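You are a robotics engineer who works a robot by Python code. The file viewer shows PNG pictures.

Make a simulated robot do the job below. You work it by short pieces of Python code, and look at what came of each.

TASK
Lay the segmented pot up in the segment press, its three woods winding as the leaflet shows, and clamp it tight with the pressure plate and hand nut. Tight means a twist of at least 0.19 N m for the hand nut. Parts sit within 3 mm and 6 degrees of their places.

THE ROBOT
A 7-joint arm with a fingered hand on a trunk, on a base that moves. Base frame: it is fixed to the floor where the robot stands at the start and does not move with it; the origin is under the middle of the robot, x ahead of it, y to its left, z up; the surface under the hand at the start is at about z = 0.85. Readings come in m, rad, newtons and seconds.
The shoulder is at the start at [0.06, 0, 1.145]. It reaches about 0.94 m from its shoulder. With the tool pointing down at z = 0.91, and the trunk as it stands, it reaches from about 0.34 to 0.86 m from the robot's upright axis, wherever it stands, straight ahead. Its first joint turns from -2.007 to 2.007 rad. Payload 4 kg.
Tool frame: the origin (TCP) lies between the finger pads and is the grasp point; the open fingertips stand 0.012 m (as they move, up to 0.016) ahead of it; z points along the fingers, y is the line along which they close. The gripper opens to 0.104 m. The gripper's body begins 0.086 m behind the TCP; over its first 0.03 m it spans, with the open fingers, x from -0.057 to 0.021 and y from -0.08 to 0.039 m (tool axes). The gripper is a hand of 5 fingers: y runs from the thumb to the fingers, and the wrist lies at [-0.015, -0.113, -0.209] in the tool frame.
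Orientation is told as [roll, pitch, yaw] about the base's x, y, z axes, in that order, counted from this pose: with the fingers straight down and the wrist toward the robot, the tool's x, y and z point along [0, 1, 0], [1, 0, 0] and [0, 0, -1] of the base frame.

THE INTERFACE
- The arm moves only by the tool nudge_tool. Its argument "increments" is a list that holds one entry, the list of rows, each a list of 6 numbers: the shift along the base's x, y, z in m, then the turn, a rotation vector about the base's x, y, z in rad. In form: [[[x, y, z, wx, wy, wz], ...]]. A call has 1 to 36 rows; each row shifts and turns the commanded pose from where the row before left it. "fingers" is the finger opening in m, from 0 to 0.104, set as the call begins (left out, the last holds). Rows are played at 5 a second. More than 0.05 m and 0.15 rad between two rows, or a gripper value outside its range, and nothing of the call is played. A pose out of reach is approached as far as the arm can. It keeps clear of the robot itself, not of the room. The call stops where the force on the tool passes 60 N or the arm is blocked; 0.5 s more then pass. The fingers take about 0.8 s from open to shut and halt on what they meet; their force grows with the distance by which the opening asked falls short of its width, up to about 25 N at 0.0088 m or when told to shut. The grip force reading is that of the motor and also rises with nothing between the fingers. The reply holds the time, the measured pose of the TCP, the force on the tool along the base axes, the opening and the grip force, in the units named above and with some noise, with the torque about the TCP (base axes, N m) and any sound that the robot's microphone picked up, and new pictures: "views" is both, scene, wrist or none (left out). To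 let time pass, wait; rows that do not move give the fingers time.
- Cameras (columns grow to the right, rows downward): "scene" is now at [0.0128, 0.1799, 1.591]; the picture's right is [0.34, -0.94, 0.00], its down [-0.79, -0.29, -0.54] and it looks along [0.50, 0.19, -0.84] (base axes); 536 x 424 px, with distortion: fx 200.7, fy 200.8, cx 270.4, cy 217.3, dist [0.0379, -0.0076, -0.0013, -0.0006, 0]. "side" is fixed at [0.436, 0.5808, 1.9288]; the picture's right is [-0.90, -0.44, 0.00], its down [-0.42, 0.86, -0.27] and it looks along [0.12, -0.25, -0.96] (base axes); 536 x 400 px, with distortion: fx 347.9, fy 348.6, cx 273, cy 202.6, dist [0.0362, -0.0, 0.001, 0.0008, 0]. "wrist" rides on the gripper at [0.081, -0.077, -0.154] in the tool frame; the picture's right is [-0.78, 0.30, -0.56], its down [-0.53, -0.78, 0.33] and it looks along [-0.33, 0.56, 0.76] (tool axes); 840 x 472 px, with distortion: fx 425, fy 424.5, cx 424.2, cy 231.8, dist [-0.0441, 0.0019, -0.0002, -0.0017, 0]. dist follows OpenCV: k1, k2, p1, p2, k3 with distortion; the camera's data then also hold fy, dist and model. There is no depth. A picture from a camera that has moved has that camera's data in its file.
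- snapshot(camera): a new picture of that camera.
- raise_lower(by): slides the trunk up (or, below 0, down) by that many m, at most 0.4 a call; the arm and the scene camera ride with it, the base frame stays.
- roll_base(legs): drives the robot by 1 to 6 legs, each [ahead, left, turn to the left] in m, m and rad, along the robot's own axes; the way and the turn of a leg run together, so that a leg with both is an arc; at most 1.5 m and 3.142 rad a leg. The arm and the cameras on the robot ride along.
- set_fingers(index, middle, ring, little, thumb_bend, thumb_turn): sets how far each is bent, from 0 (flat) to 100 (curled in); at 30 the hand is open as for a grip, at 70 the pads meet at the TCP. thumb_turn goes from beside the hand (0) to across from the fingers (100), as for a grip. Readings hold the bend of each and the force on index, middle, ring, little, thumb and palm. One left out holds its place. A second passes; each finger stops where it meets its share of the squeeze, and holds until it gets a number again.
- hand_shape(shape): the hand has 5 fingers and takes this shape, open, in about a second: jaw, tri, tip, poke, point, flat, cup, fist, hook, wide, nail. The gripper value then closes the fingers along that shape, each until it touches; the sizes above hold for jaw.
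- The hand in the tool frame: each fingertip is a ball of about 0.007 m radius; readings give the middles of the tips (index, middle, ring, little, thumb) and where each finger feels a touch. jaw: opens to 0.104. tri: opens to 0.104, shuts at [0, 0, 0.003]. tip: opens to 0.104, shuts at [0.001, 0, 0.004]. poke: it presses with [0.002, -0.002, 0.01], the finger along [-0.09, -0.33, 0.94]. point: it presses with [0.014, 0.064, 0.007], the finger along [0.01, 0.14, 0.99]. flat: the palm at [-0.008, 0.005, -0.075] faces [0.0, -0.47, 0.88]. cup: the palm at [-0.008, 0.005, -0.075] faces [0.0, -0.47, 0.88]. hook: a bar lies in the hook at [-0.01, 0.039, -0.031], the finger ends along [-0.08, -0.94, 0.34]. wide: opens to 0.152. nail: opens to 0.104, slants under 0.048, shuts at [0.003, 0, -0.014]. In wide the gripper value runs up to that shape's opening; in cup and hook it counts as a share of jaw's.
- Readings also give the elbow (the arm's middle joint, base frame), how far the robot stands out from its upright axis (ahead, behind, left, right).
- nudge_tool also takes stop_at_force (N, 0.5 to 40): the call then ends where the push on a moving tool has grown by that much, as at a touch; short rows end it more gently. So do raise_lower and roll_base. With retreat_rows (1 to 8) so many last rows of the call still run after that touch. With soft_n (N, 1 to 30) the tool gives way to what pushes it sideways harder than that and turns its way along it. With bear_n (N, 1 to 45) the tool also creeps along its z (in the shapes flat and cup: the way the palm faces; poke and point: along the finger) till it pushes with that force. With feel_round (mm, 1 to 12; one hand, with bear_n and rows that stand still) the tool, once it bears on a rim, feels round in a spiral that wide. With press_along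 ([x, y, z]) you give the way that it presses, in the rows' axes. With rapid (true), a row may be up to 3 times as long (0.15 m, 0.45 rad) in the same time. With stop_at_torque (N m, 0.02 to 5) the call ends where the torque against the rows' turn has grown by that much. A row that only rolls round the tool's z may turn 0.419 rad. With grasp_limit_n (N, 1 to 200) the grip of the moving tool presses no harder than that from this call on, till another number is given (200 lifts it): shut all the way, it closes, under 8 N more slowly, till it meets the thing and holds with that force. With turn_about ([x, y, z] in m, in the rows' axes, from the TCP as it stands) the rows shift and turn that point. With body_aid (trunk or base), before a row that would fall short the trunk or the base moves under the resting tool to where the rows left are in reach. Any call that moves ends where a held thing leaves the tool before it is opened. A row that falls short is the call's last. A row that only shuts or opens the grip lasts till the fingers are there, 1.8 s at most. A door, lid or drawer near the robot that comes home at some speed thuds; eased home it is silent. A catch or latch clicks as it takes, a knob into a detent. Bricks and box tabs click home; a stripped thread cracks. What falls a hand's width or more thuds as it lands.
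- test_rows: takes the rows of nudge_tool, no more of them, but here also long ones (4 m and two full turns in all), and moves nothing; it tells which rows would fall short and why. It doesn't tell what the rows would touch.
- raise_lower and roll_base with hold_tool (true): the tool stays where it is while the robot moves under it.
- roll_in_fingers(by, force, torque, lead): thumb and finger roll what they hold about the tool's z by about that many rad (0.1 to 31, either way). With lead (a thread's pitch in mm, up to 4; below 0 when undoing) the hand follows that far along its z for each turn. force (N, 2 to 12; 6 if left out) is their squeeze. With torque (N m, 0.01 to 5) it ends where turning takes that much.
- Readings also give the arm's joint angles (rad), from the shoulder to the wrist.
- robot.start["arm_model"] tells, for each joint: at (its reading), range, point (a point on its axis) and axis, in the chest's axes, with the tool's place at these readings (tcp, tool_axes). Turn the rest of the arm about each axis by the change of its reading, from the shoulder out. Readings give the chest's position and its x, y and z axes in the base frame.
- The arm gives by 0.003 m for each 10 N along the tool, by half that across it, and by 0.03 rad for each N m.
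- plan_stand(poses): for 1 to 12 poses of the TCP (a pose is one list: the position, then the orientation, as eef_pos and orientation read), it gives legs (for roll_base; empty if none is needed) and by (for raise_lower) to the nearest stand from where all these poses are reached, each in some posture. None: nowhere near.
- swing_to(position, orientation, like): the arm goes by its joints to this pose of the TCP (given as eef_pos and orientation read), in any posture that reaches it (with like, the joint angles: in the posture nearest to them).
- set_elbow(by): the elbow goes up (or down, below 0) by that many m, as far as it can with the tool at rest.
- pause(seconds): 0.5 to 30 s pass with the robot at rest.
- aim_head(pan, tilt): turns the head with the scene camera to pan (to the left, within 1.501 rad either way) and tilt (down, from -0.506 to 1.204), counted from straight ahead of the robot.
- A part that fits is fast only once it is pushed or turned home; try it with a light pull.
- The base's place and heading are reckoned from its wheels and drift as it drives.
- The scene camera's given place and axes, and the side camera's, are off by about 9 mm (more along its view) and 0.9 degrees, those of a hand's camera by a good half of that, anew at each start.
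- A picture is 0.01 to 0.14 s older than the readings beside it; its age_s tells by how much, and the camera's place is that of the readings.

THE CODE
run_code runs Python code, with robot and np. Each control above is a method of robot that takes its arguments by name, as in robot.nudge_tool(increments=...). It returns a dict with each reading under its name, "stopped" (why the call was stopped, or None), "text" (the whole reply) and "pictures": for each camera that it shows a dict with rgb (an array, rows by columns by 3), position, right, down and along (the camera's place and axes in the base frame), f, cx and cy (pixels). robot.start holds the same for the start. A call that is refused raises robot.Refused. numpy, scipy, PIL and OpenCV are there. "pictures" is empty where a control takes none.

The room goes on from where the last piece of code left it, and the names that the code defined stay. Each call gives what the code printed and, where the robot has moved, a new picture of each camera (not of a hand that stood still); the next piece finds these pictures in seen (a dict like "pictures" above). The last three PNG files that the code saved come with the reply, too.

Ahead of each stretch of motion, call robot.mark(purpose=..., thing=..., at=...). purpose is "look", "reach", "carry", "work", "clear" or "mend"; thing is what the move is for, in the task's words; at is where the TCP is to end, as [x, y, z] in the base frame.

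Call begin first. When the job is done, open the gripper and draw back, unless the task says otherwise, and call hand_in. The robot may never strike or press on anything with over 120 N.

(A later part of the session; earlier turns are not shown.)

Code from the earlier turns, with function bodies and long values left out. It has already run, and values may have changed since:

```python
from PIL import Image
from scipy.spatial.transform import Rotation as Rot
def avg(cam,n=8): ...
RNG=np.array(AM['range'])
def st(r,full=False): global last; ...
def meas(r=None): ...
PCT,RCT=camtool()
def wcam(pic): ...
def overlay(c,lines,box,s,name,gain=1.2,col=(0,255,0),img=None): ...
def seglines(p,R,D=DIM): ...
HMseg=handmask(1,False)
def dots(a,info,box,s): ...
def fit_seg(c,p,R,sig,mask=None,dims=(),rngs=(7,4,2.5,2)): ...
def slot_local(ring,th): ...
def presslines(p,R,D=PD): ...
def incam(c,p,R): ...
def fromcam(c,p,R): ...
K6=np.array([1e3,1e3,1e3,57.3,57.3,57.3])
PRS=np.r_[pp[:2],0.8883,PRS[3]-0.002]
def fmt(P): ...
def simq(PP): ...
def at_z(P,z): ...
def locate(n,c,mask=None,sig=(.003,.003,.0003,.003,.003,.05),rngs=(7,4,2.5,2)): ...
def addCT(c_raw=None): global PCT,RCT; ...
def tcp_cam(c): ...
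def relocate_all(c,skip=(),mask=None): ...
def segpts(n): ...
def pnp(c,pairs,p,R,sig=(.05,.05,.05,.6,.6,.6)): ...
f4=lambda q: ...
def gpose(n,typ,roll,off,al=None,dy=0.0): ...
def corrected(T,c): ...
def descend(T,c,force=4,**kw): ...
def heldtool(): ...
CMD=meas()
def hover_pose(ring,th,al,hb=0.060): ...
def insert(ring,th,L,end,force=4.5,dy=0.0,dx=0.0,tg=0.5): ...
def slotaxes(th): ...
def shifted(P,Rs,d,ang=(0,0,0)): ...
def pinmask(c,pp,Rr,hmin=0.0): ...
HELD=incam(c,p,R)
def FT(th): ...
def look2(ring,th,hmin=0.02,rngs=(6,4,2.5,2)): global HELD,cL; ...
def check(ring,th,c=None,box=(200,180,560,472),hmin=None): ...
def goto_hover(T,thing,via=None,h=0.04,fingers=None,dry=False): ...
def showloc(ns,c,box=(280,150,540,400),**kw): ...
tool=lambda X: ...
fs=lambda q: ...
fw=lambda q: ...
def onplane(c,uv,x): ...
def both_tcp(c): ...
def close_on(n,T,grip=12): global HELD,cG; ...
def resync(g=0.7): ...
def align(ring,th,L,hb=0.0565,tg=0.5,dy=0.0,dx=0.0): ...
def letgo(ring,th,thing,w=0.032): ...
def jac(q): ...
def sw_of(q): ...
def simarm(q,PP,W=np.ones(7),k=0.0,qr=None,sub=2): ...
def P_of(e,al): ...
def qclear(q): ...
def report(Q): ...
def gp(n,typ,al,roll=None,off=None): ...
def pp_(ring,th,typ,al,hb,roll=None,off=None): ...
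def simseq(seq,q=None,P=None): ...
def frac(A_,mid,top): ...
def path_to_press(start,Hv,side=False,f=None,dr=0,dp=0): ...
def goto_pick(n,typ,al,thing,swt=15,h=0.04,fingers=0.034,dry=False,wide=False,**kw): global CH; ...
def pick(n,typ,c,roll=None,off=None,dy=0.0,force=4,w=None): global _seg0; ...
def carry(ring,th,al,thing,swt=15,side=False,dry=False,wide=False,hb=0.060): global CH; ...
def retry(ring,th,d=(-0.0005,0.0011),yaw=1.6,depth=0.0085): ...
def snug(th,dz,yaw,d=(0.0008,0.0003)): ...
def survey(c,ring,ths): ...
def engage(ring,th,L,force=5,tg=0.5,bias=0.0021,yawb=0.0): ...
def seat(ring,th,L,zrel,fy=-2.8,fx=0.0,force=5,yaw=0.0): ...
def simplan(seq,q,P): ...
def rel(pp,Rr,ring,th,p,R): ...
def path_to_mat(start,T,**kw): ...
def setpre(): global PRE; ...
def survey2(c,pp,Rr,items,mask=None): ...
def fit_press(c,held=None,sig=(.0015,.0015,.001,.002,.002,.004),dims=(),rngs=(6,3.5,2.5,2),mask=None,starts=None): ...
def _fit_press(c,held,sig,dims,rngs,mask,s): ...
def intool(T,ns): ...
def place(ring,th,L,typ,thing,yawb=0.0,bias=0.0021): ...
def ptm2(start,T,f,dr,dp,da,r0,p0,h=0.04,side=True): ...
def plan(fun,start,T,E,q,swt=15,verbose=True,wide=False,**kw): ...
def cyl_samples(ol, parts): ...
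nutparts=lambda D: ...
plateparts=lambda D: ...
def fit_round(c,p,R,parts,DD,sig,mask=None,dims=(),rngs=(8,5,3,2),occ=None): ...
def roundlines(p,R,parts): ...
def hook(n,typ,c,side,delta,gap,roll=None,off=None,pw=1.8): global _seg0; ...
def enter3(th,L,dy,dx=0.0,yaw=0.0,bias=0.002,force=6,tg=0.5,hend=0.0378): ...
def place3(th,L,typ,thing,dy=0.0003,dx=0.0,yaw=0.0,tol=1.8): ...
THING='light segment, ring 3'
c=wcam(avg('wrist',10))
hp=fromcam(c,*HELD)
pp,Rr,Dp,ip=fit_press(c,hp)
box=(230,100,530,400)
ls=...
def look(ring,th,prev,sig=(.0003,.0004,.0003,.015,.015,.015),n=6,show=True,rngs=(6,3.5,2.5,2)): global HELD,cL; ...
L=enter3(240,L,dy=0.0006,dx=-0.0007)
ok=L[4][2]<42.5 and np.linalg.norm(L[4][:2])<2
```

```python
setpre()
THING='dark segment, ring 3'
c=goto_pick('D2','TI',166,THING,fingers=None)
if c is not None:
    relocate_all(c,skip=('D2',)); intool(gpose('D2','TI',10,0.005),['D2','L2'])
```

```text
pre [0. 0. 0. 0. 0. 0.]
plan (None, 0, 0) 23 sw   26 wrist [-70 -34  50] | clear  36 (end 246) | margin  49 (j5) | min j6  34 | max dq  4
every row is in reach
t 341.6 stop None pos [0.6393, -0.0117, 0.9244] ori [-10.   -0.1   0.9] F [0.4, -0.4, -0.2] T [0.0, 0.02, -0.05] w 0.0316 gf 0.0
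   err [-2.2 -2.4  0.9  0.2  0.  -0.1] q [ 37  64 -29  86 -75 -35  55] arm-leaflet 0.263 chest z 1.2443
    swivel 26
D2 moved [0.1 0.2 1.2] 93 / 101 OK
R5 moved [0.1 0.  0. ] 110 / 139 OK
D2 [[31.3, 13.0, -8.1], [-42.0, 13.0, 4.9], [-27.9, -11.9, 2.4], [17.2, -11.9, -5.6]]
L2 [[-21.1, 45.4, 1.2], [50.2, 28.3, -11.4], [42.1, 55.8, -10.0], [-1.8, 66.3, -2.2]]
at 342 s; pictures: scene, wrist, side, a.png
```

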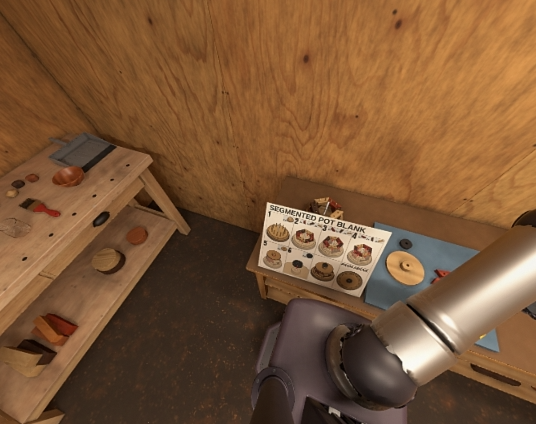

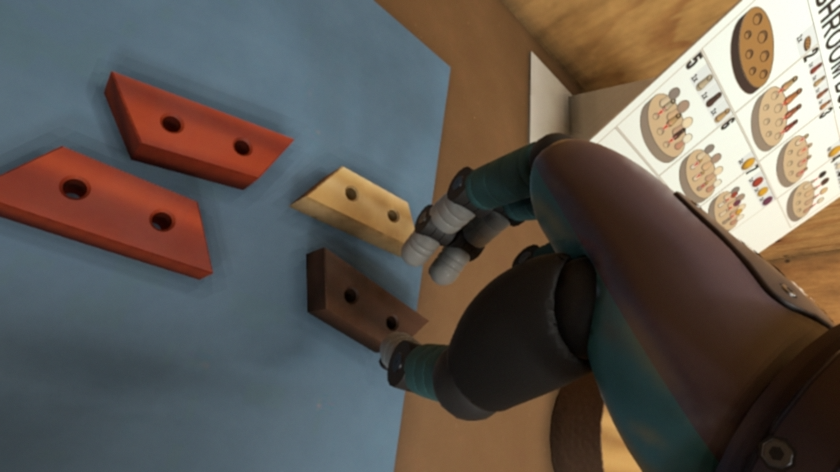

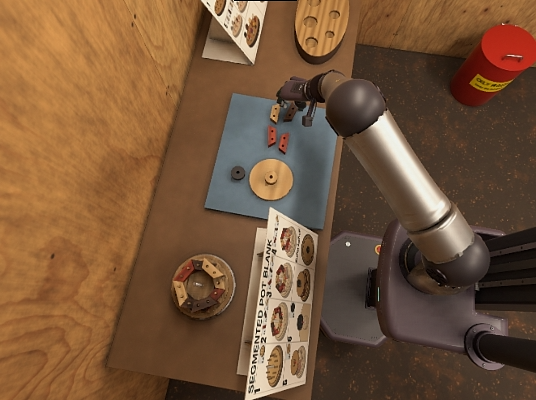

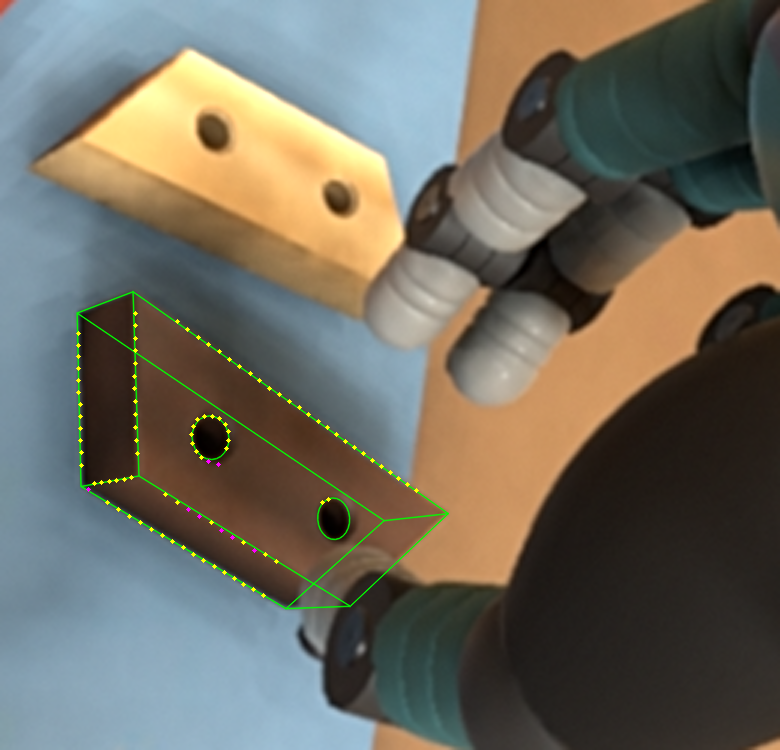

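```python
ok=hook('D2','TI',c,+1,0.011,0.024); print(ok)
if ok: L=carry(3,300,120,THING,hb=0.063)
```

```text
t 344.4 stop None pos [0.6282, -0.0077, 0.8822] ori [-9.9  0.1  1.9] F [0.6, 0.1, -0.8] T [0.0, -0.02, 0.02] w 0.0316 gf 0.1
   err [-0.3 -0.7 -2.2  0.  -0.1  0.1] q [ 39  68 -27  86 -69 -36  47] arm-leaflet 0.253 chest z 1.2443
    [0.0, 0.0, 0.0, 0.0, 0.0, 0.1] None
D2 moved [ 1.9 -0.3  0.1] 48 / 54 OK
    turn 0.1
D2 moved [-0.  -0.  -0.1] 50 / 56 OK
   off target [ 1.6 -1.3  0.6]
t 345.6 stop None pos [0.6295, -0.0092, 0.8836] ori [-9.9  0.1  1.9] F [-0.2, -0.6, 0.6] T [0.01, 0.01, 0.03] w 0.0222 gf 11.3
   err [-0.6 -0.9 -0.8  0.  -0.1  0.1] q [ 39  69 -27  85 -69 -36  48] arm-leaflet 0.254 chest z 1.2443
    [4.6, 5.5, 0.0, 0.0, 10.0, 0.0]
   in hand [ 0.4 -3.2  0.8 -0.1 -0.1 -2. ] 74 / 79 (array([-5.8, -0.7, -2.6]), array([ 179.7,   -9.8, -177.9]))
True
plan (0.9, 0, 0) 23 sw   -2 wrist [-50  59 107] | clear 105 (end 105) | margin  51 (j4) | min j6   3 | max dq 11
every row is in reach
t 351.5 stop None pos [0.6779, 0.579, 0.9647] ori [ -9.9  -0.2 -42.3] F [0.0, -0.2, 0.1] T [0.0, -0.04, 0.0] w 0.0199 gf 11.8
   err [ 0.2 -2.3 -0.6  0.1  0.  -0.3] q [-20  61   1  71 -48  59 105] arm-leaflet 0.12 chest z 1.2436
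    [5.3, 5.2, 0.0, 0.0, 10.4, 0.0] swivel -1
held [ 0.   0.2 -0.3 -0.9  1.1  0.4] 70 / 82 | press [-0.92  0.27 -0.22 -0.06  0.11  0.02] 181 / 301 | off [ 0.97  2.18 61.23] ang [-0.72  1.13  0.73]
    (array([-5.9, -0.5, -2.3]), array([ 178.9,  -10.9, -178.3]))
at 351 s; pictures: scene, wrist, side, a.png
```

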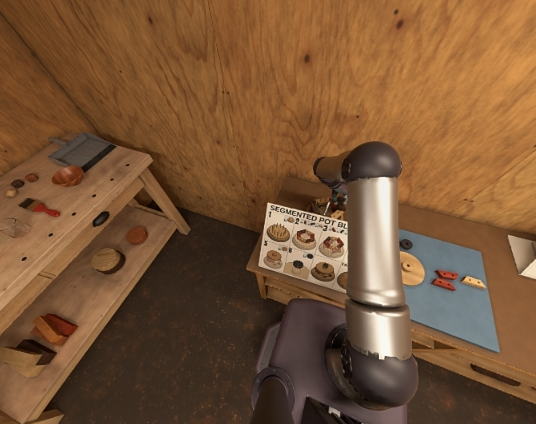

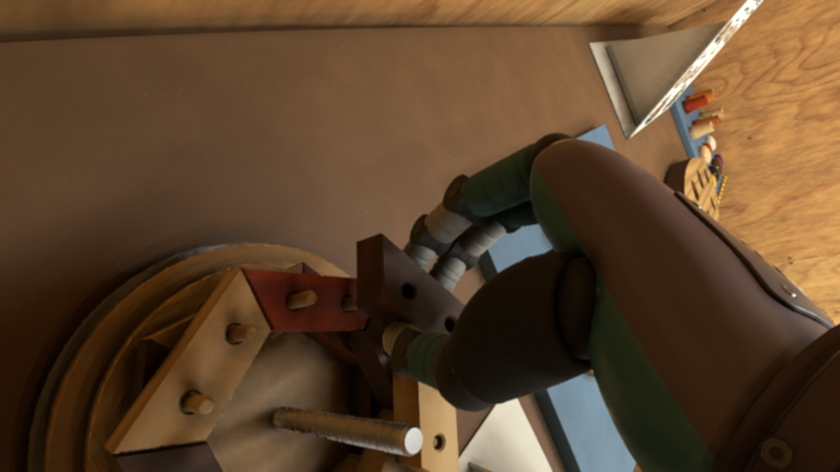

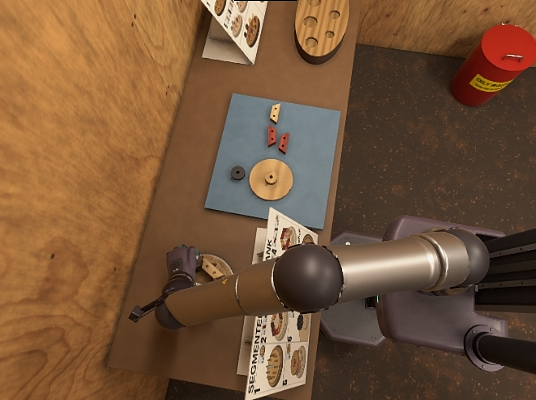

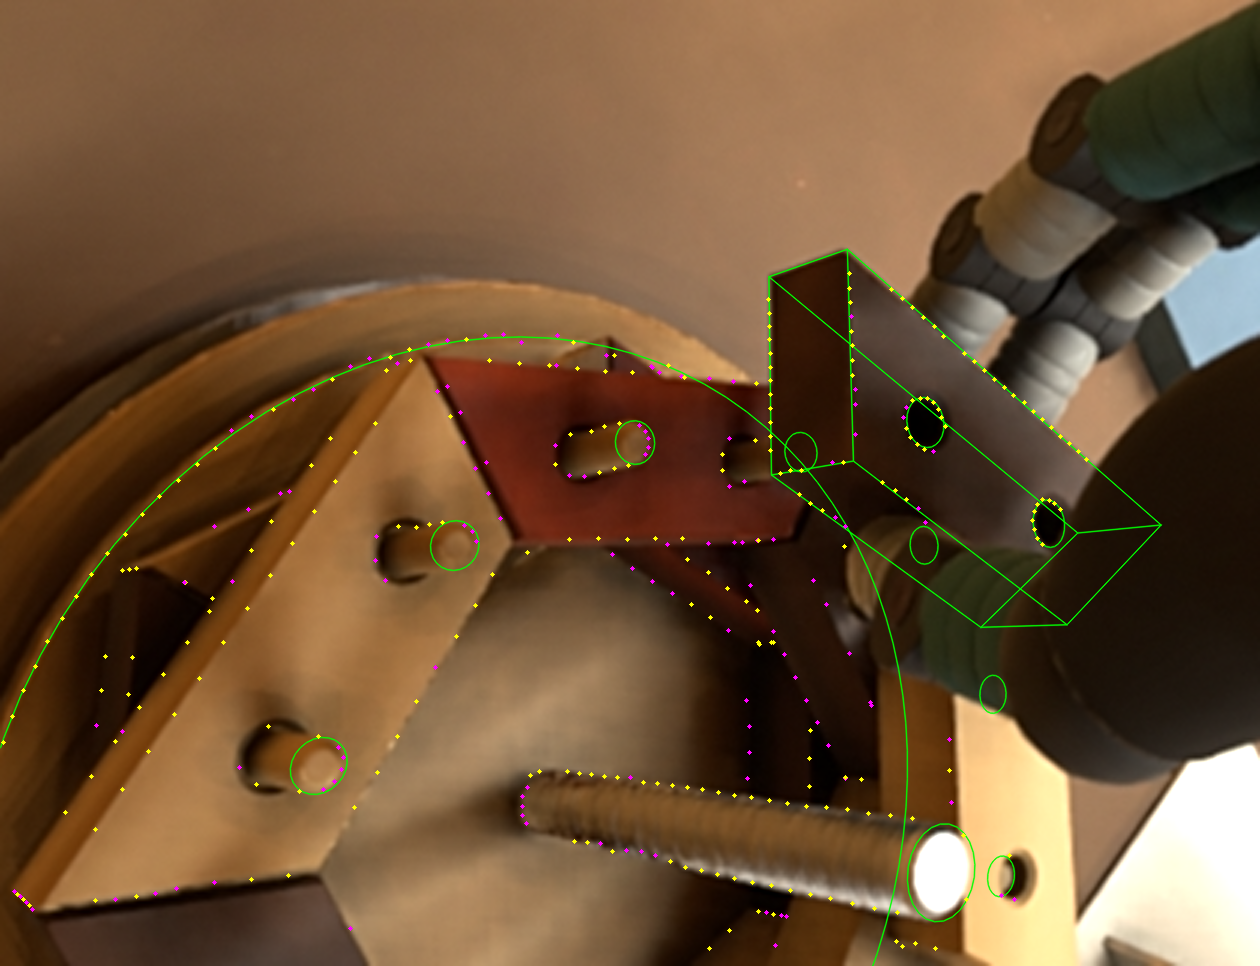

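```python
def herr(th,c=None):
    e=slotaxes(th).T@(tcp_cam(c or cL)[:3]+meas()[:3]-2*CMD[:3])/2; print('   play',np.round(e*1e3,1)); return e
def place3(th,L,typ,thing,dy=0.0003,dx=0.0,yaw=0.0,tol=2.2,g=0.45):
    e=herr(th)*g; off=L[4][:2]-np.array([dx,dy])*1e3-e[:2]*1e3
    if np.linalg.norm(off)>tol or abs(L[5][2])>2.2:
        L=align(3,th,L,hb=0.0585,dy=dy+e[1],dx=dx+e[0]); e=herr(th)*g; off=L[4][:2]-np.array([dx,dy])*1e3-e[:2]*1e3
    if np.linalg.norm(off)>2.4: print('not aligned'); return L,False
    L=enter3(th,L,dy+e[1],dx+e[0],yaw)
    if L[4][2]>42.5 or np.linalg.norm(L[4][:2])>2.2: print('not down'); return L,False
    letgo(3,th,thing,0.033 if typ=='TI' else 0.031); return L,True
L,ok=place3(300,L,'TI',THING,dy=0.0009,dx=-0.0005,yaw=0.3); print(ok)
```

```text
play [ 1.5  1.5 -0.7]
   corr [ 0.2  1.1 -3.5 -0.5  0.6 -0.3]
t 354.1 stop None pos [0.6779, 0.581, 0.9421] ori [-10.5  -0.5 -42.7] F [-2.3, 1.7, 1.2] T [0.01, 0.0, 0.03] w 0.0199 gf 11.9
   err [-0.3 -1.1  0.3  0.2  0.2 -0.2] q [-20  65   1  69 -47  59 106] arm-leaflet 0.107 chest z 1.2436
   F,T (array([ 0.4, -2.8,  1.2]), array([-0.01,  0.01,  0.03])) [4.3, 4.1, 0.1, 0.0, 11.9, 0.0] swivel -1
held [ 0.7 -0.6  0.  -0.7  1.   0.1] 49 / 58 | off [-0.15  0.26 39.15] ang [-0.92  1.59  0.44]
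t 355.7 stop None pos [0.6784, 0.5804, 0.9424] ori [-10.5  -0.6 -42.9] F [0.4, -0.5, -0.1] T [0.02, 0.0, 0.0] w 0.0326 gf 0.1
   err [ 0.2 -1.7  0.6  0.   0.2 -0.3] q [-20  65   0  69 -48  59 106] arm-leaflet 0.107 chest z 1.2436
    [0.0, 0.1, 0.0, 0.0, 0.1, 0.0] [-0.1 -0.8  0.4]
seat [ 0.17 -0.27  3.13] [-0.13  0.39  0.08] 27 / 35
True
at 356 s; pictures: scene, wrist, side, a.png
```

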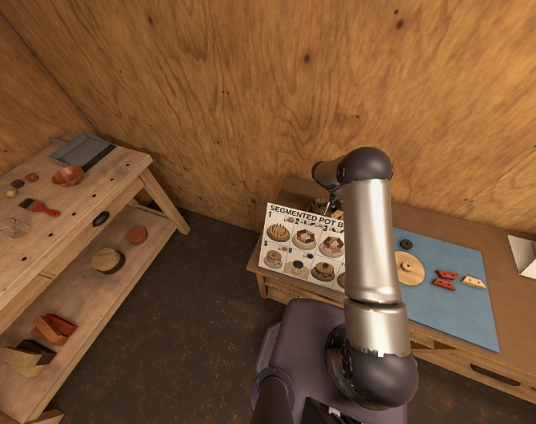

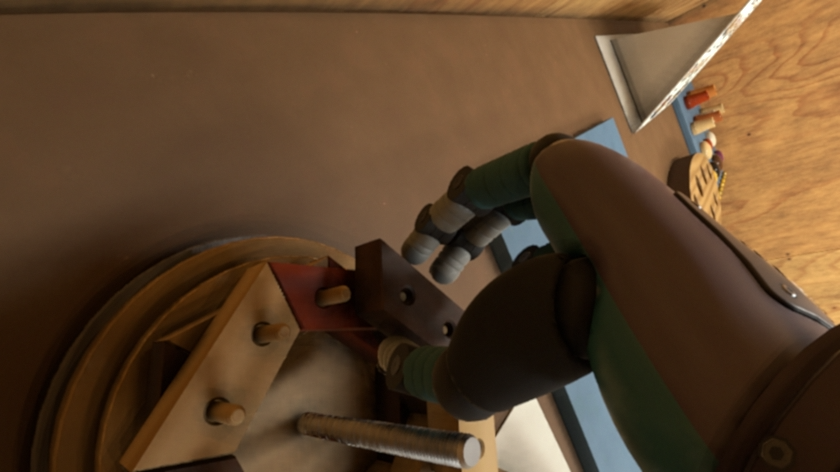

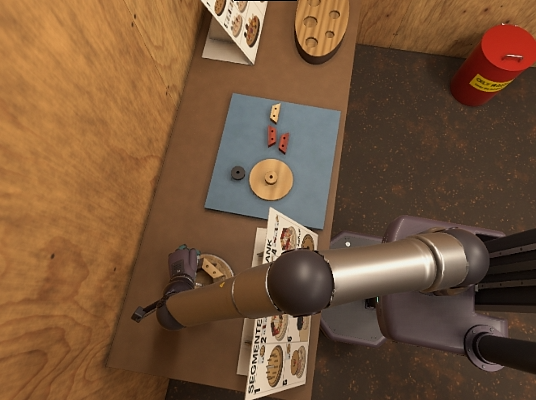

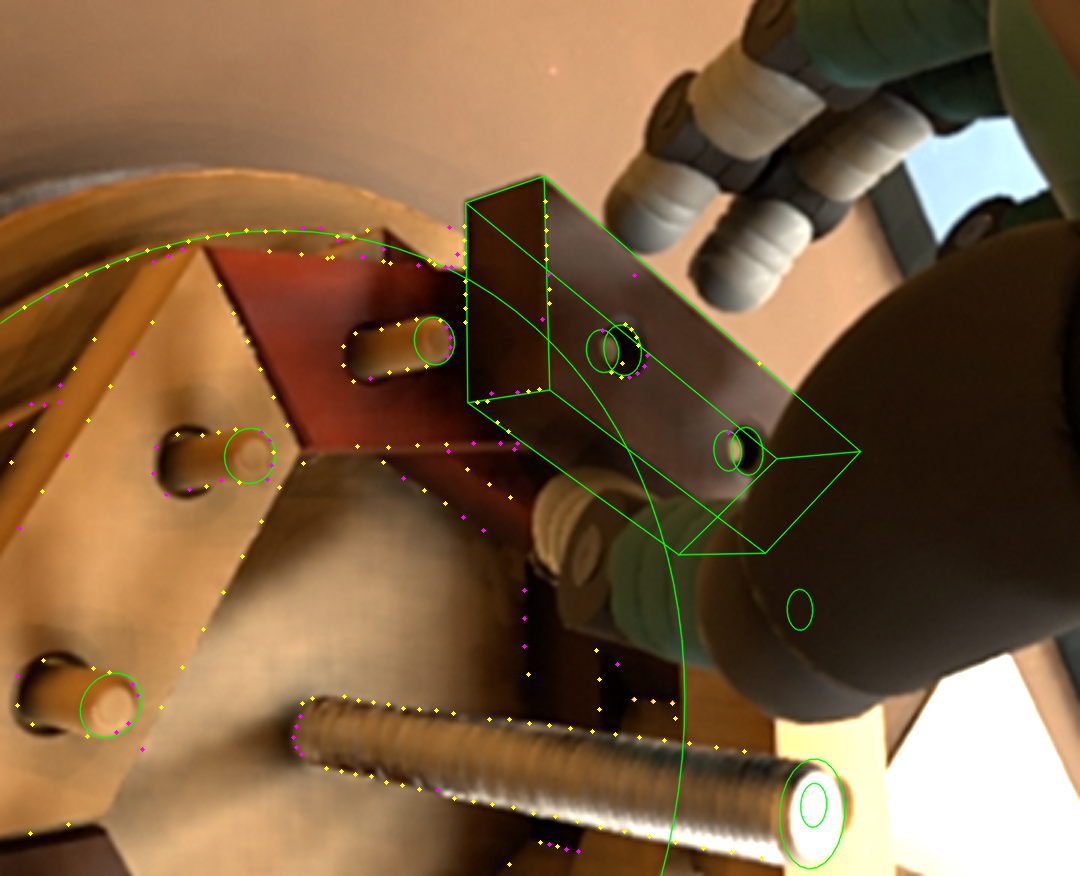

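```python
setpre()
THING='red segment, ring 3'
c=goto_pick('R5','TI',190,THING,fingers=None)
if c is not None:
    relocate_all(c,skip=('R5',)); intool(gpose('R5','TI',10,0.005),['R5','R4','L2'])
```

```text
pre [0. 0. 0. 0. 0. 0.]
plan (0.3, 0, 0) 21 sw    2 wrist [-89 -29  35] | clear  85 (end 181) | margin  51 (j4) | min j6   1 | max dq  9
every row is in reach
t 361.1 stop None pos [0.6618, 0.0957, 0.9239] ori [-9.8 -0.2 25.4] F [-0.5, 1.0, -0.6] T [-0.01, 0.0, 0.01] w 0.0326 gf 0.1
   err [ 1.9  0.1  0.4  0.3 -0.2 -0.2] q [ 44  58  -8  90 -91 -32  41] arm-leaflet 0.251 chest z 1.243
    swivel 7
R5 moved [0.1 0.6 0.2] 88 / 94 OK
R4 moved [ 0.1  0.6 -0.3] 124 / 153 OK
R5 [[31.3, 13.0, -8.1], [-42.0, 12.9, 4.9], [-27.9, -11.9, 2.4], [17.2, -11.9, -5.6]]
R4 [[-15.0, -56.8, 0.1], [57.1, -43.3, -12.6], [38.7, -21.4, -9.4], [-5.6, -29.8, -1.5]]
L2 [[-123.2, -28.5, 19.2], [-51.0, -15.3, 6.5], [-69.2, 6.6, 9.7], [-113.6, -1.5, 17.5]]
at 361 s; pictures: scene, wrist, side, a.png
```

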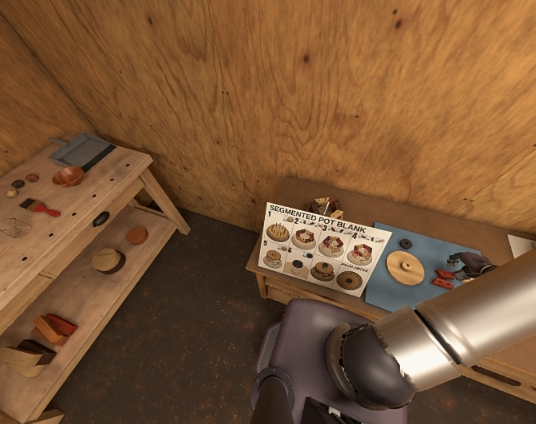

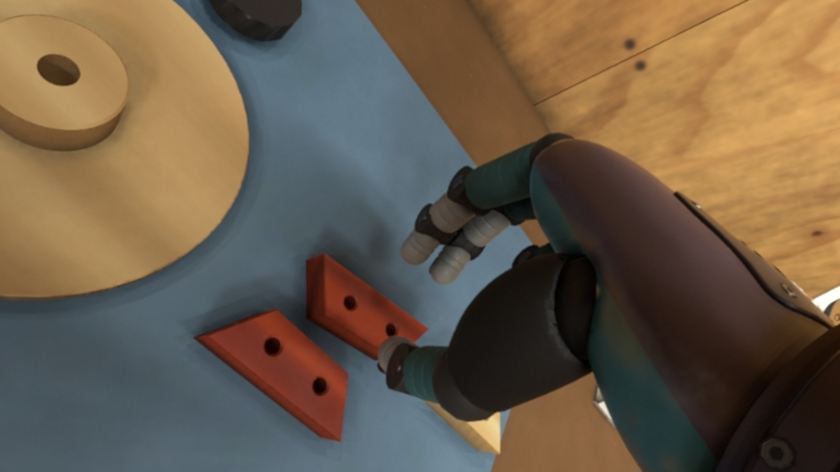

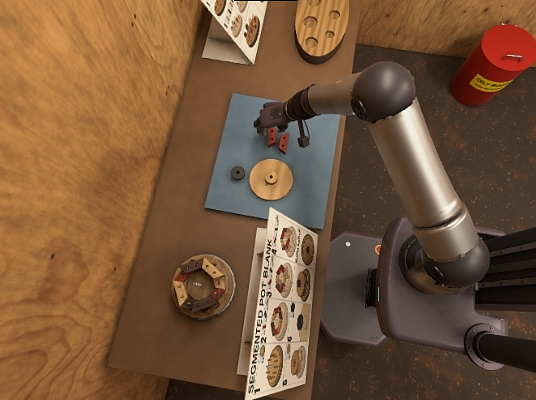

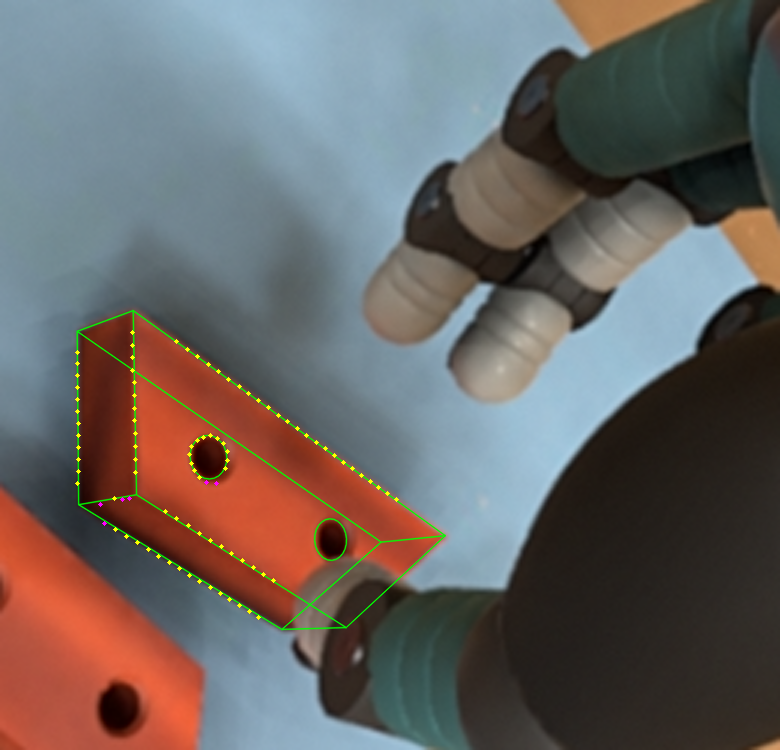

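```python
cPl3=c
ok=hook('R5','TI',c,-1,0.0065,0.0168); print(ok)
if ok: L=carry(3,0,180,THING,hb=0.063)
```

```text
t 364.0 stop None pos [0.6697, 0.0994, 0.8819] ori [-9.9 -0.2 25.4] F [0.4, -0.8, 0.4] T [0.05, -0.03, -0.02] w 0.0326 gf 0.1
   err [-0.1 -1.9 -1.3  0.1 -0.1 -0.2] q [ 45  64  -5  86 -88 -30  36] arm-leaflet 0.239 chest z 1.243
    [0.0, 0.0, 0.1, 0.0, 0.0, 0.1] None
R5 moved [ 1.7 -0.5 -1.1] 44 / 51 OK
    turn -1.1
R5 moved [ 0.   0.  -0.1] 44 / 51 OK
   off target [ 0.2 -0.7  0.3]
t 365.7 stop None pos [0.6698, 0.0999, 0.8818] ori [-9.8 -0.2 25.6] F [0.2, -0.3, 0.4] T [0.01, 0.01, 0.02] w 0.0206 gf 12.1
   err [ 0.  -1.4 -1.4  0.2 -0.2 -0.2] q [ 45  64  -5  86 -88 -30  36] arm-leaflet 0.239 chest z 1.243
    [5.6, 5.5, 0.1, 0.1, 11.1, 0.0]
   in hand [ 1.5  0.7  0.   0.1 -0.   0.8] 36 / 46 (array([-7.7, -1.9, -0.4]), array([ 179.8,   -9.8, -179.4]))
True
plan (0.2, 12, 0) 22 sw   18 wrist [-39   8  61] | clear  46 (end  73) | margin  50 (j4) | min j6   0 | max dq  9
every row is in reach
t 371.2 stop None pos [0.6857, 0.6374, 0.968] ori [-9.9 -0.2 16.2] F [1.2, -0.9, -0.5] T [0.03, 0.02, 0.02] w 0.0204 gf 11.9
   err [-0.8  1.3  0.9  0.2  0.2 -0.1] q [-32  57 -20  86 -38  10  57] arm-leaflet 0.09 chest z 1.2441
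    [5.9, 4.7, 0.0, 0.0, 10.6, 0.0] swivel 16
held [-0.6  1.9 -0.1 -0.4  0.1  1.7] 33 / 56 | press [-0.69  0.35  0.26  0.08  0.11  0.01] 177 / 310 | off [-1.74  1.72 61.76] ang [-0.41 -0.08  1.97]
    (array([-7.1,  0.1, -0.5]), array([179.7,  -9.8, 178.8]))
at 371 s; pictures: scene, wrist, side, a.png
```

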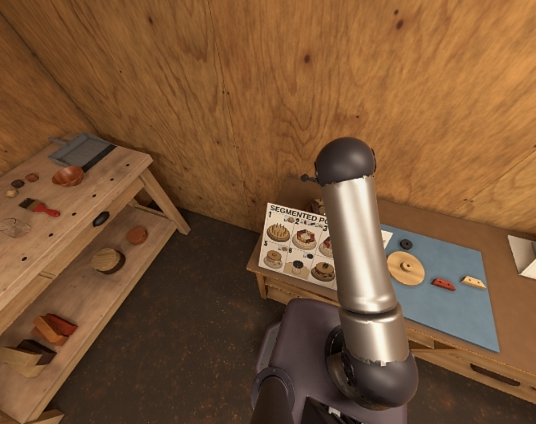

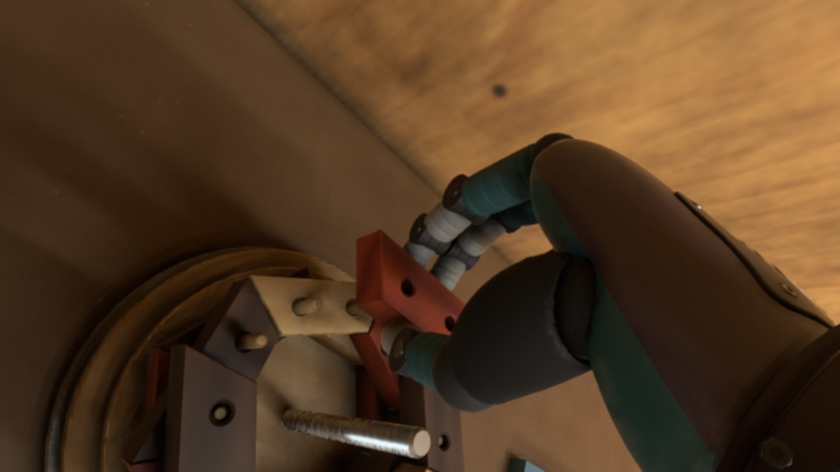

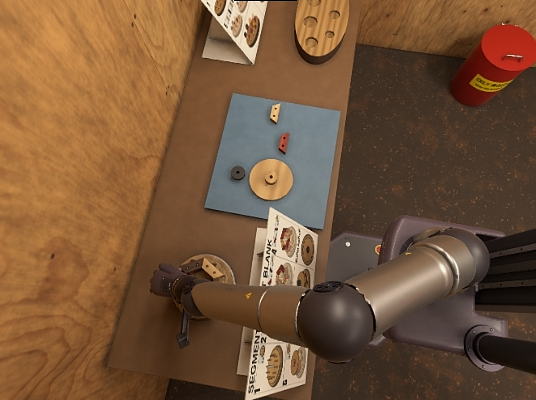

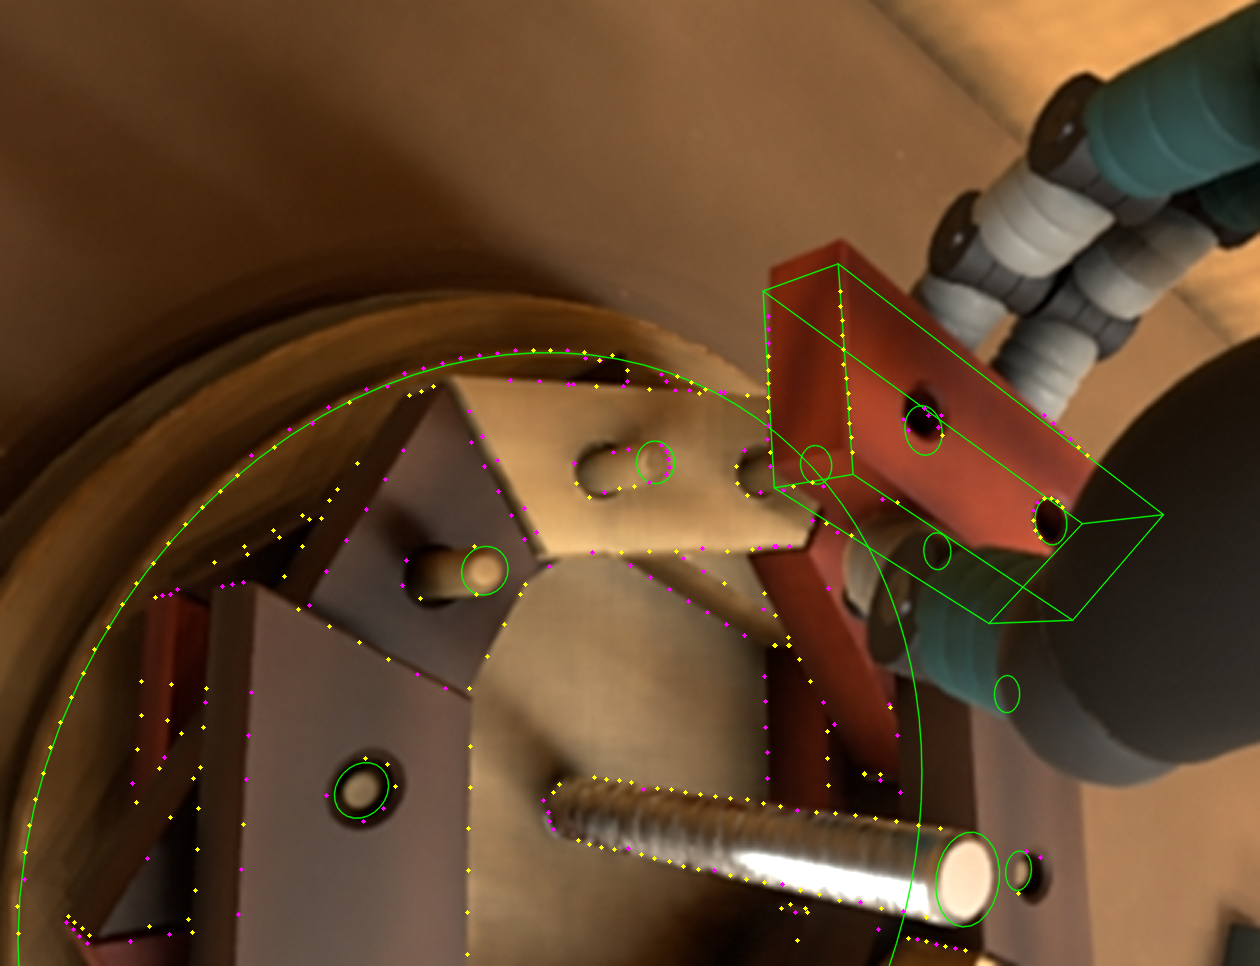

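```python
def refit_held(typ='TI',roll=10,off=0.005):
    global HELD
    c=wcam(avg('wrist',8)); best=None
    R0=RCT@HELD[1]
    Rt=Rot.from_euler('xyz',[180,-roll,180 if typ=='TI' else 0],degrees=True).as_matrix()
    for dx in(-0.0015,0,0.0015):
        for dy in(-0.0015,0,0.0015):
            for dz in (-0.002,-0.004):
                pt=np.array([-off+dx,dy,dz]); p,R=fromcam(c,RCT.T@(pt-PCT),RCT.T@Rt)
                p,R,D,i=fit_seg(c,p,R,[.002,.002,.002,.02,.02,.03],HMseg,rngs=(6,4,2.5,2))
                if best is None or i['good']>best[0]: best=(i['good'],i['n'],incam(c,p,R))
    HELD=best[2]; print(best[:2],heldtool())
refit_held(); L=look(3,0,HELD); survey2(cL,L[0],L[1],[(3,120),(3,300)])
```

```text
(79, 88) (array([-4.8, -0. , -3.2]), array([ 178.5,  -10.3, -177.3]))
held [-0.  -0.1  0.1 -0.3 -0.1 -0.1] 80 / 90 | press [-0.69  0.36  0.26  0.08  0.1   0.01] 181 / 316 | off [-4.66  1.28 64.13] ang [-1.2   0.29 -1.98]
(3, 120) [-0.19  0.14  0.43] [ 0.44 -0.04 -0.13] 47 / 52
(3, 300) [ 0.66 -0.09  1.89] [-0.14  0.02  0.33] 20 / 29
at 371 s; pictures: a.png
```

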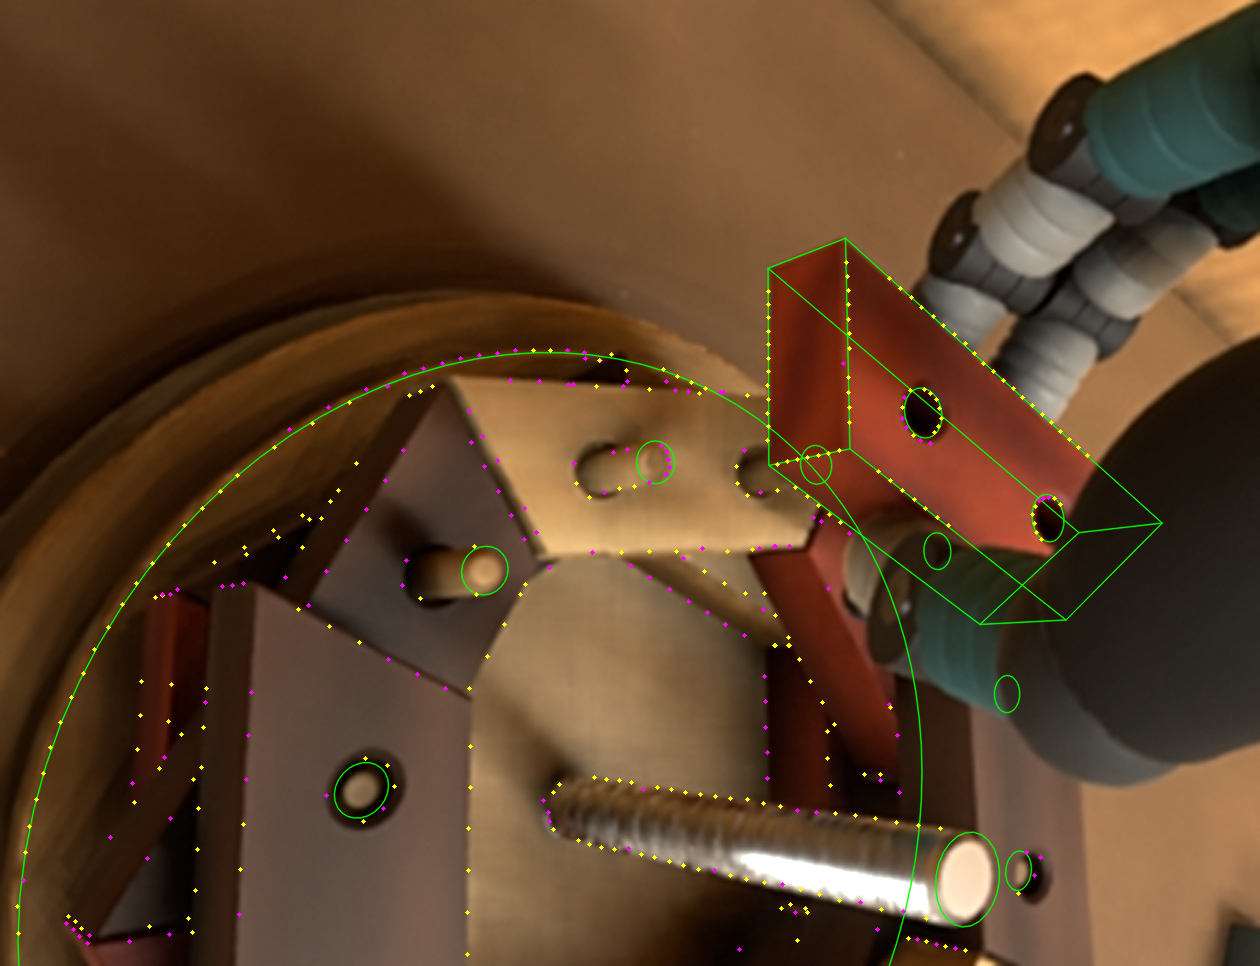

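```python
L,ok=place3(0,L,'TI',THING,dy=0.0009,dx=-0.0002,yaw=0.2); print(ok)
```

```text
play [-1.5 -0.5  0.5]
   corr [ 0.1 -3.8 -5.6  1.9  0.2 -0.6]
t 372.0 stop None pos [0.6861, 0.6333, 0.9622] ori [-9.7 -0.5 18.2] F [0.1, 0.2, -0.8] T [-0.03, -0.01, -0.01] w 0.0204 gf 11.9
   err [-0.5  1.   0.8  0.3 -0.2  0.2] q [-32  57 -21  87 -38   6  57] arm-leaflet 0.084 chest z 1.2441
held [ 0.1 -0.   0.1 -0.2 -0.2  0.2] 75 / 91 | press [ 0.81 -0.36  0.36  0.08  0.1   0.02] 181 / 306 | off [-1.22  0.31 58.57] ang [-0.87  0.14  0.17]
   play [-1.   0.1  0.4]
   corr [ 0.6 -0.4 -0.8 -0.   0.1 -0.4]
t 374.8 stop None pos [0.688, 0.6331, 0.9405] ori [-10.1  -1.1  18.2] F [-3.2, 1.4, 1.2] T [0.02, 0.04, -0.04] w 0.0197 gf 12.1
   err [-0.2  0.9 -0.1  0.2  0.1 -0. ] q [-34  61 -24  86 -37   4  59] arm-leaflet 0.069 chest z 1.2447
   F,T (array([-2.2, -2.7,  1.2]), array([-0.03,  0.03, -0.04])) [4.8, 3.5, 0.0, 0.0, 11.9, 0.0] swivel 21
held [ 0.4 -1.3  0.4 -0.2 -0.1  0. ] 61 / 73 | off [ 0.29  0.3  39.26] ang [-0.63 -0.46  0.28]
t 376.8 stop None pos [0.6889, 0.6333, 0.9418] ori [-10.1  -1.3  18.3] F [0.5, -0.7, 0.2] T [-0.03, -0.01, -0.01] w 0.0338 gf 0.0
   err [ 0.7  1.1  1.2  0.3  0.1 -0.1] q [-34  61 -24  86 -37   4  59] arm-leaflet 0.07 chest z 1.2452
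    [0.1, 0.1, 0.0, 0.0, 0.0, 0.0] [-0.6 -0.8  0.4]
seat [0.21 0.15 1.4 ] [ 0.04 -0.18  0.02] 36 / 39
True
at 377 s; pictures: scene, wrist, side, a.png
```

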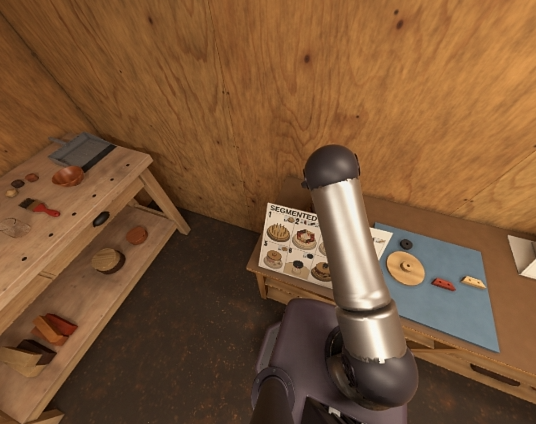

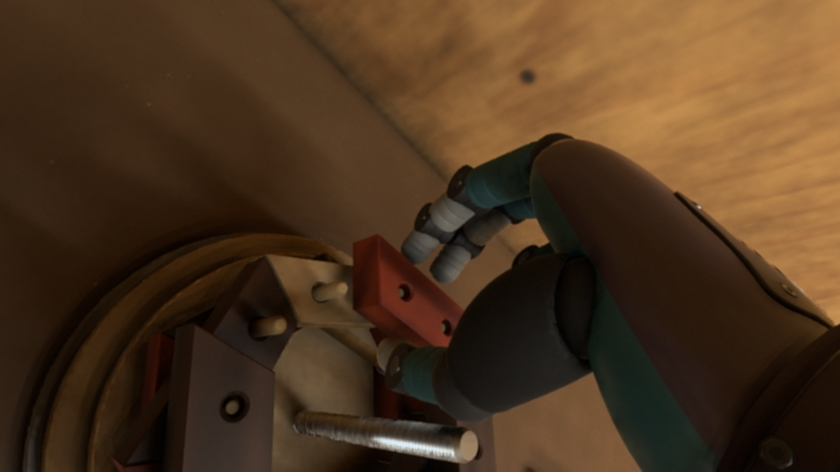

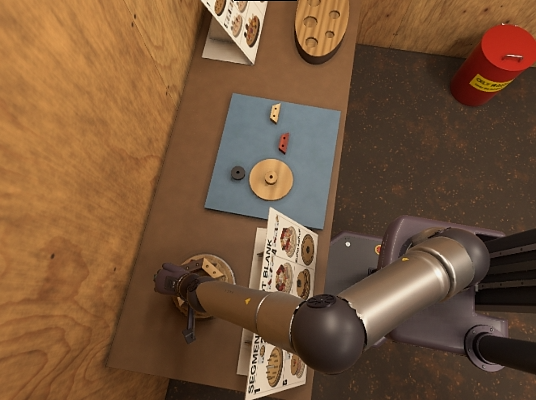

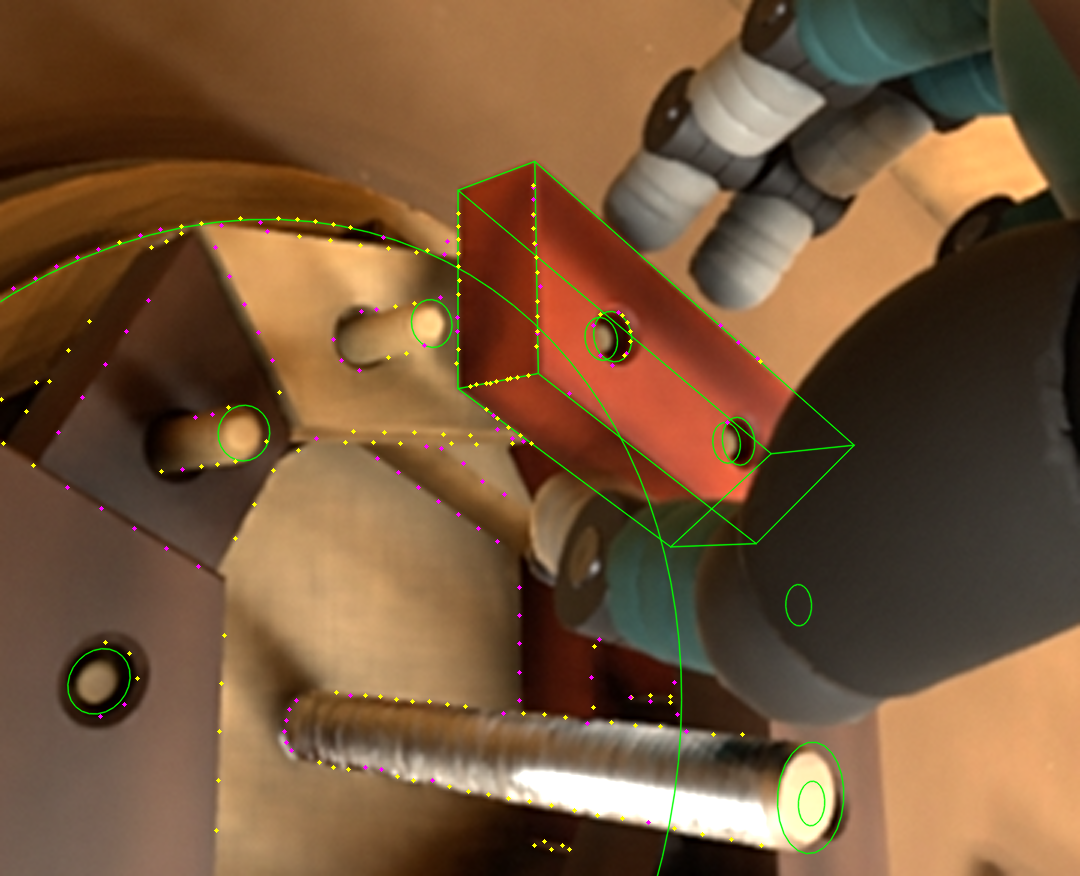

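```python
setpre()
THING='light segment, ring 3'
resync(); CH=np.array(last['chest position']); T=gp('L2','TO',180,roll=-8,off=-0.005); print(T)
b=plan(path_to_mat,CMD,T,T,np.array(last['joint angles']),15,h=0.04)
# look ahead: the carry and the last pick
HELD0=HELD; Rt=Rot.from_euler('xyz',[180,-8,0],degrees=True).as_matrix(); HELD=(RCT.T@(np.array([0.005,0.001,-0.0024])-PCT),RCT.T@Rt)
Hv=hover_pose(3,60,60,0.063); E=at_z(Hv,Hv[2]-0.026); print(Hv)
b2=plan(path_to_press,T,Hv,E,b[2][-1],15)
T2=gp('R4','TI',-1); print(T2)
b3=plan(path_to_mat,E,T2,T2,b2[2][-1],15,h=0.04)
Rt=Rot.from_euler('xyz',[180,-10,180],degrees=True).as_matrix(); HELD=(RCT.T@(np.array([-0.005,0.0,-0.003])-PCT),RCT.T@Rt)
Hv2=hover_pose(3,180,0,0.063); E2=at_z(Hv2,Hv2[2]-0.026); print(Hv2)
b4=plan(path_to_press,T2,Hv2,E2,b3[2][-1],15)
HELD=HELD0; print(np.degrees(RNG))
```

```text
pre [0. 0. 0. 0. 0. 0.]
[  0.6917   0.0059   0.8835 179.6391  -8.       0.    ]
plan (0.2, 0, -12) 24 sw   28 wrist [-98 -58  82] | clear  63 (end 253) | margin  48 (j4) | min j6   1 | max dq  7
[ 0.6454  0.6671  0.9667 59.8609 -8.     -0.    ]
plan (0.5, -12, 0) 25 sw   14 wrist [-11  91 151] | clear  79 (end  94) | margin  20 (j6) | min j6   2 | max dq 12
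[ 0.6193  0.0929  0.8835 -0.638  10.      0.    ]
plan (None, 0, 0) 23 sw   19 wrist [  4  90 137] | clear  94 (end 164) | margin  14 (j6) | min j6  89 | max dq  4
[ 0.5873  0.5965  0.966  -0.1391 10.      0.    ]
plan (0.9, 0, 0) 22 sw    7 wrist [ 21  91 179] | clear  78 (end 110) | margin  -7 (j7) | min j6  89 | max dq  6
[[-112.0001  112.0001]
 [ -18.      155.    ]
 [-146.9998  146.9998]
 [   2.0002  152.    ]
 [-164.      164.    ]
 [-115.0001  115.0001]
 [-172.0002  172.0002]]
at 377 s; pictures: none, as the robot has not moved
```

```python
_close_on=close_on
c=goto_pick('L2','TO',180,THING,fingers=None,roll=-8,off=-0.005)
if c is not None:
    relocate_all(c,skip=('L2',))
    ok=pick('L2','TO',c,roll=-8,off=-0.005); print(ok)
```

```text
plan (0.2, 0, -12) 24 sw   28 wrist [-98 -58  82] | clear  63 (end 253) | margin  48 (j4) | min j6   1 | max dq  7
every row is in reach
t 382.8 stop None pos [0.6929, 0.0052, 0.9234] ori [ 8.  -0.1 15.3] F [1.1, -0.8, 0.5] T [0.02, 0.0, 0.02] w 0.0338 gf 0.0
   err [ 1.2 -0.7 -0.1  0.2 -0.  -0.1] q [ 44  75 -30  58 -99 -60  83] arm-leaflet 0.265 chest z 1.244
    swivel 30
L2 moved [ 0.3  1.2 -0.4] 72 / 86 OK
t 385.1 stop None pos [0.6908, 0.0065, 0.8826] ori [ 8.2 -0.2 14.8] F [-0.9, -0.2, 0.1] T [0.03, 0.01, -0.01] w 0.0338 gf 0.1
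   err [-0.2 -0.5 -0.2  0.1 -0.2 -0.2] q [ 44  80 -29  56 -96 -58  81] arm-leaflet 0.251 chest z 1.244
    [0.1, 0.1, 0.0, 0.1, 0.0, 0.0]
L2 moved [-1.3 -1.9 -0.1] 57 / 77 OK
   off target [0.8 0.3 1. ]
t 386.9 stop None pos [0.6907, 0.0065, 0.8824] ori [ 8.2 -0.2 14.8] F [-0.3, 0.7, 0.1] T [0.02, 0.04, -0.04] w 0.0179 gf 11.9
   err [-0.3 -0.5 -0.4  0.1 -0.2 -0.2] q [ 44  80 -29  56 -96 -58  81] arm-leaflet 0.251 chest z 1.244
    [5.9, 6.5, 0.0, 0.0, 12.2, 0.1]
   in hand [-0.   0.5 -0.6  0.1 -0.  -0.2] 75 / 94 (array([ 5.4,  0.4, -2.5]), array([-180. ,   -8.1,    0.5]))
True
at 387 s; pictures: scene, wrist, side, a.png
```

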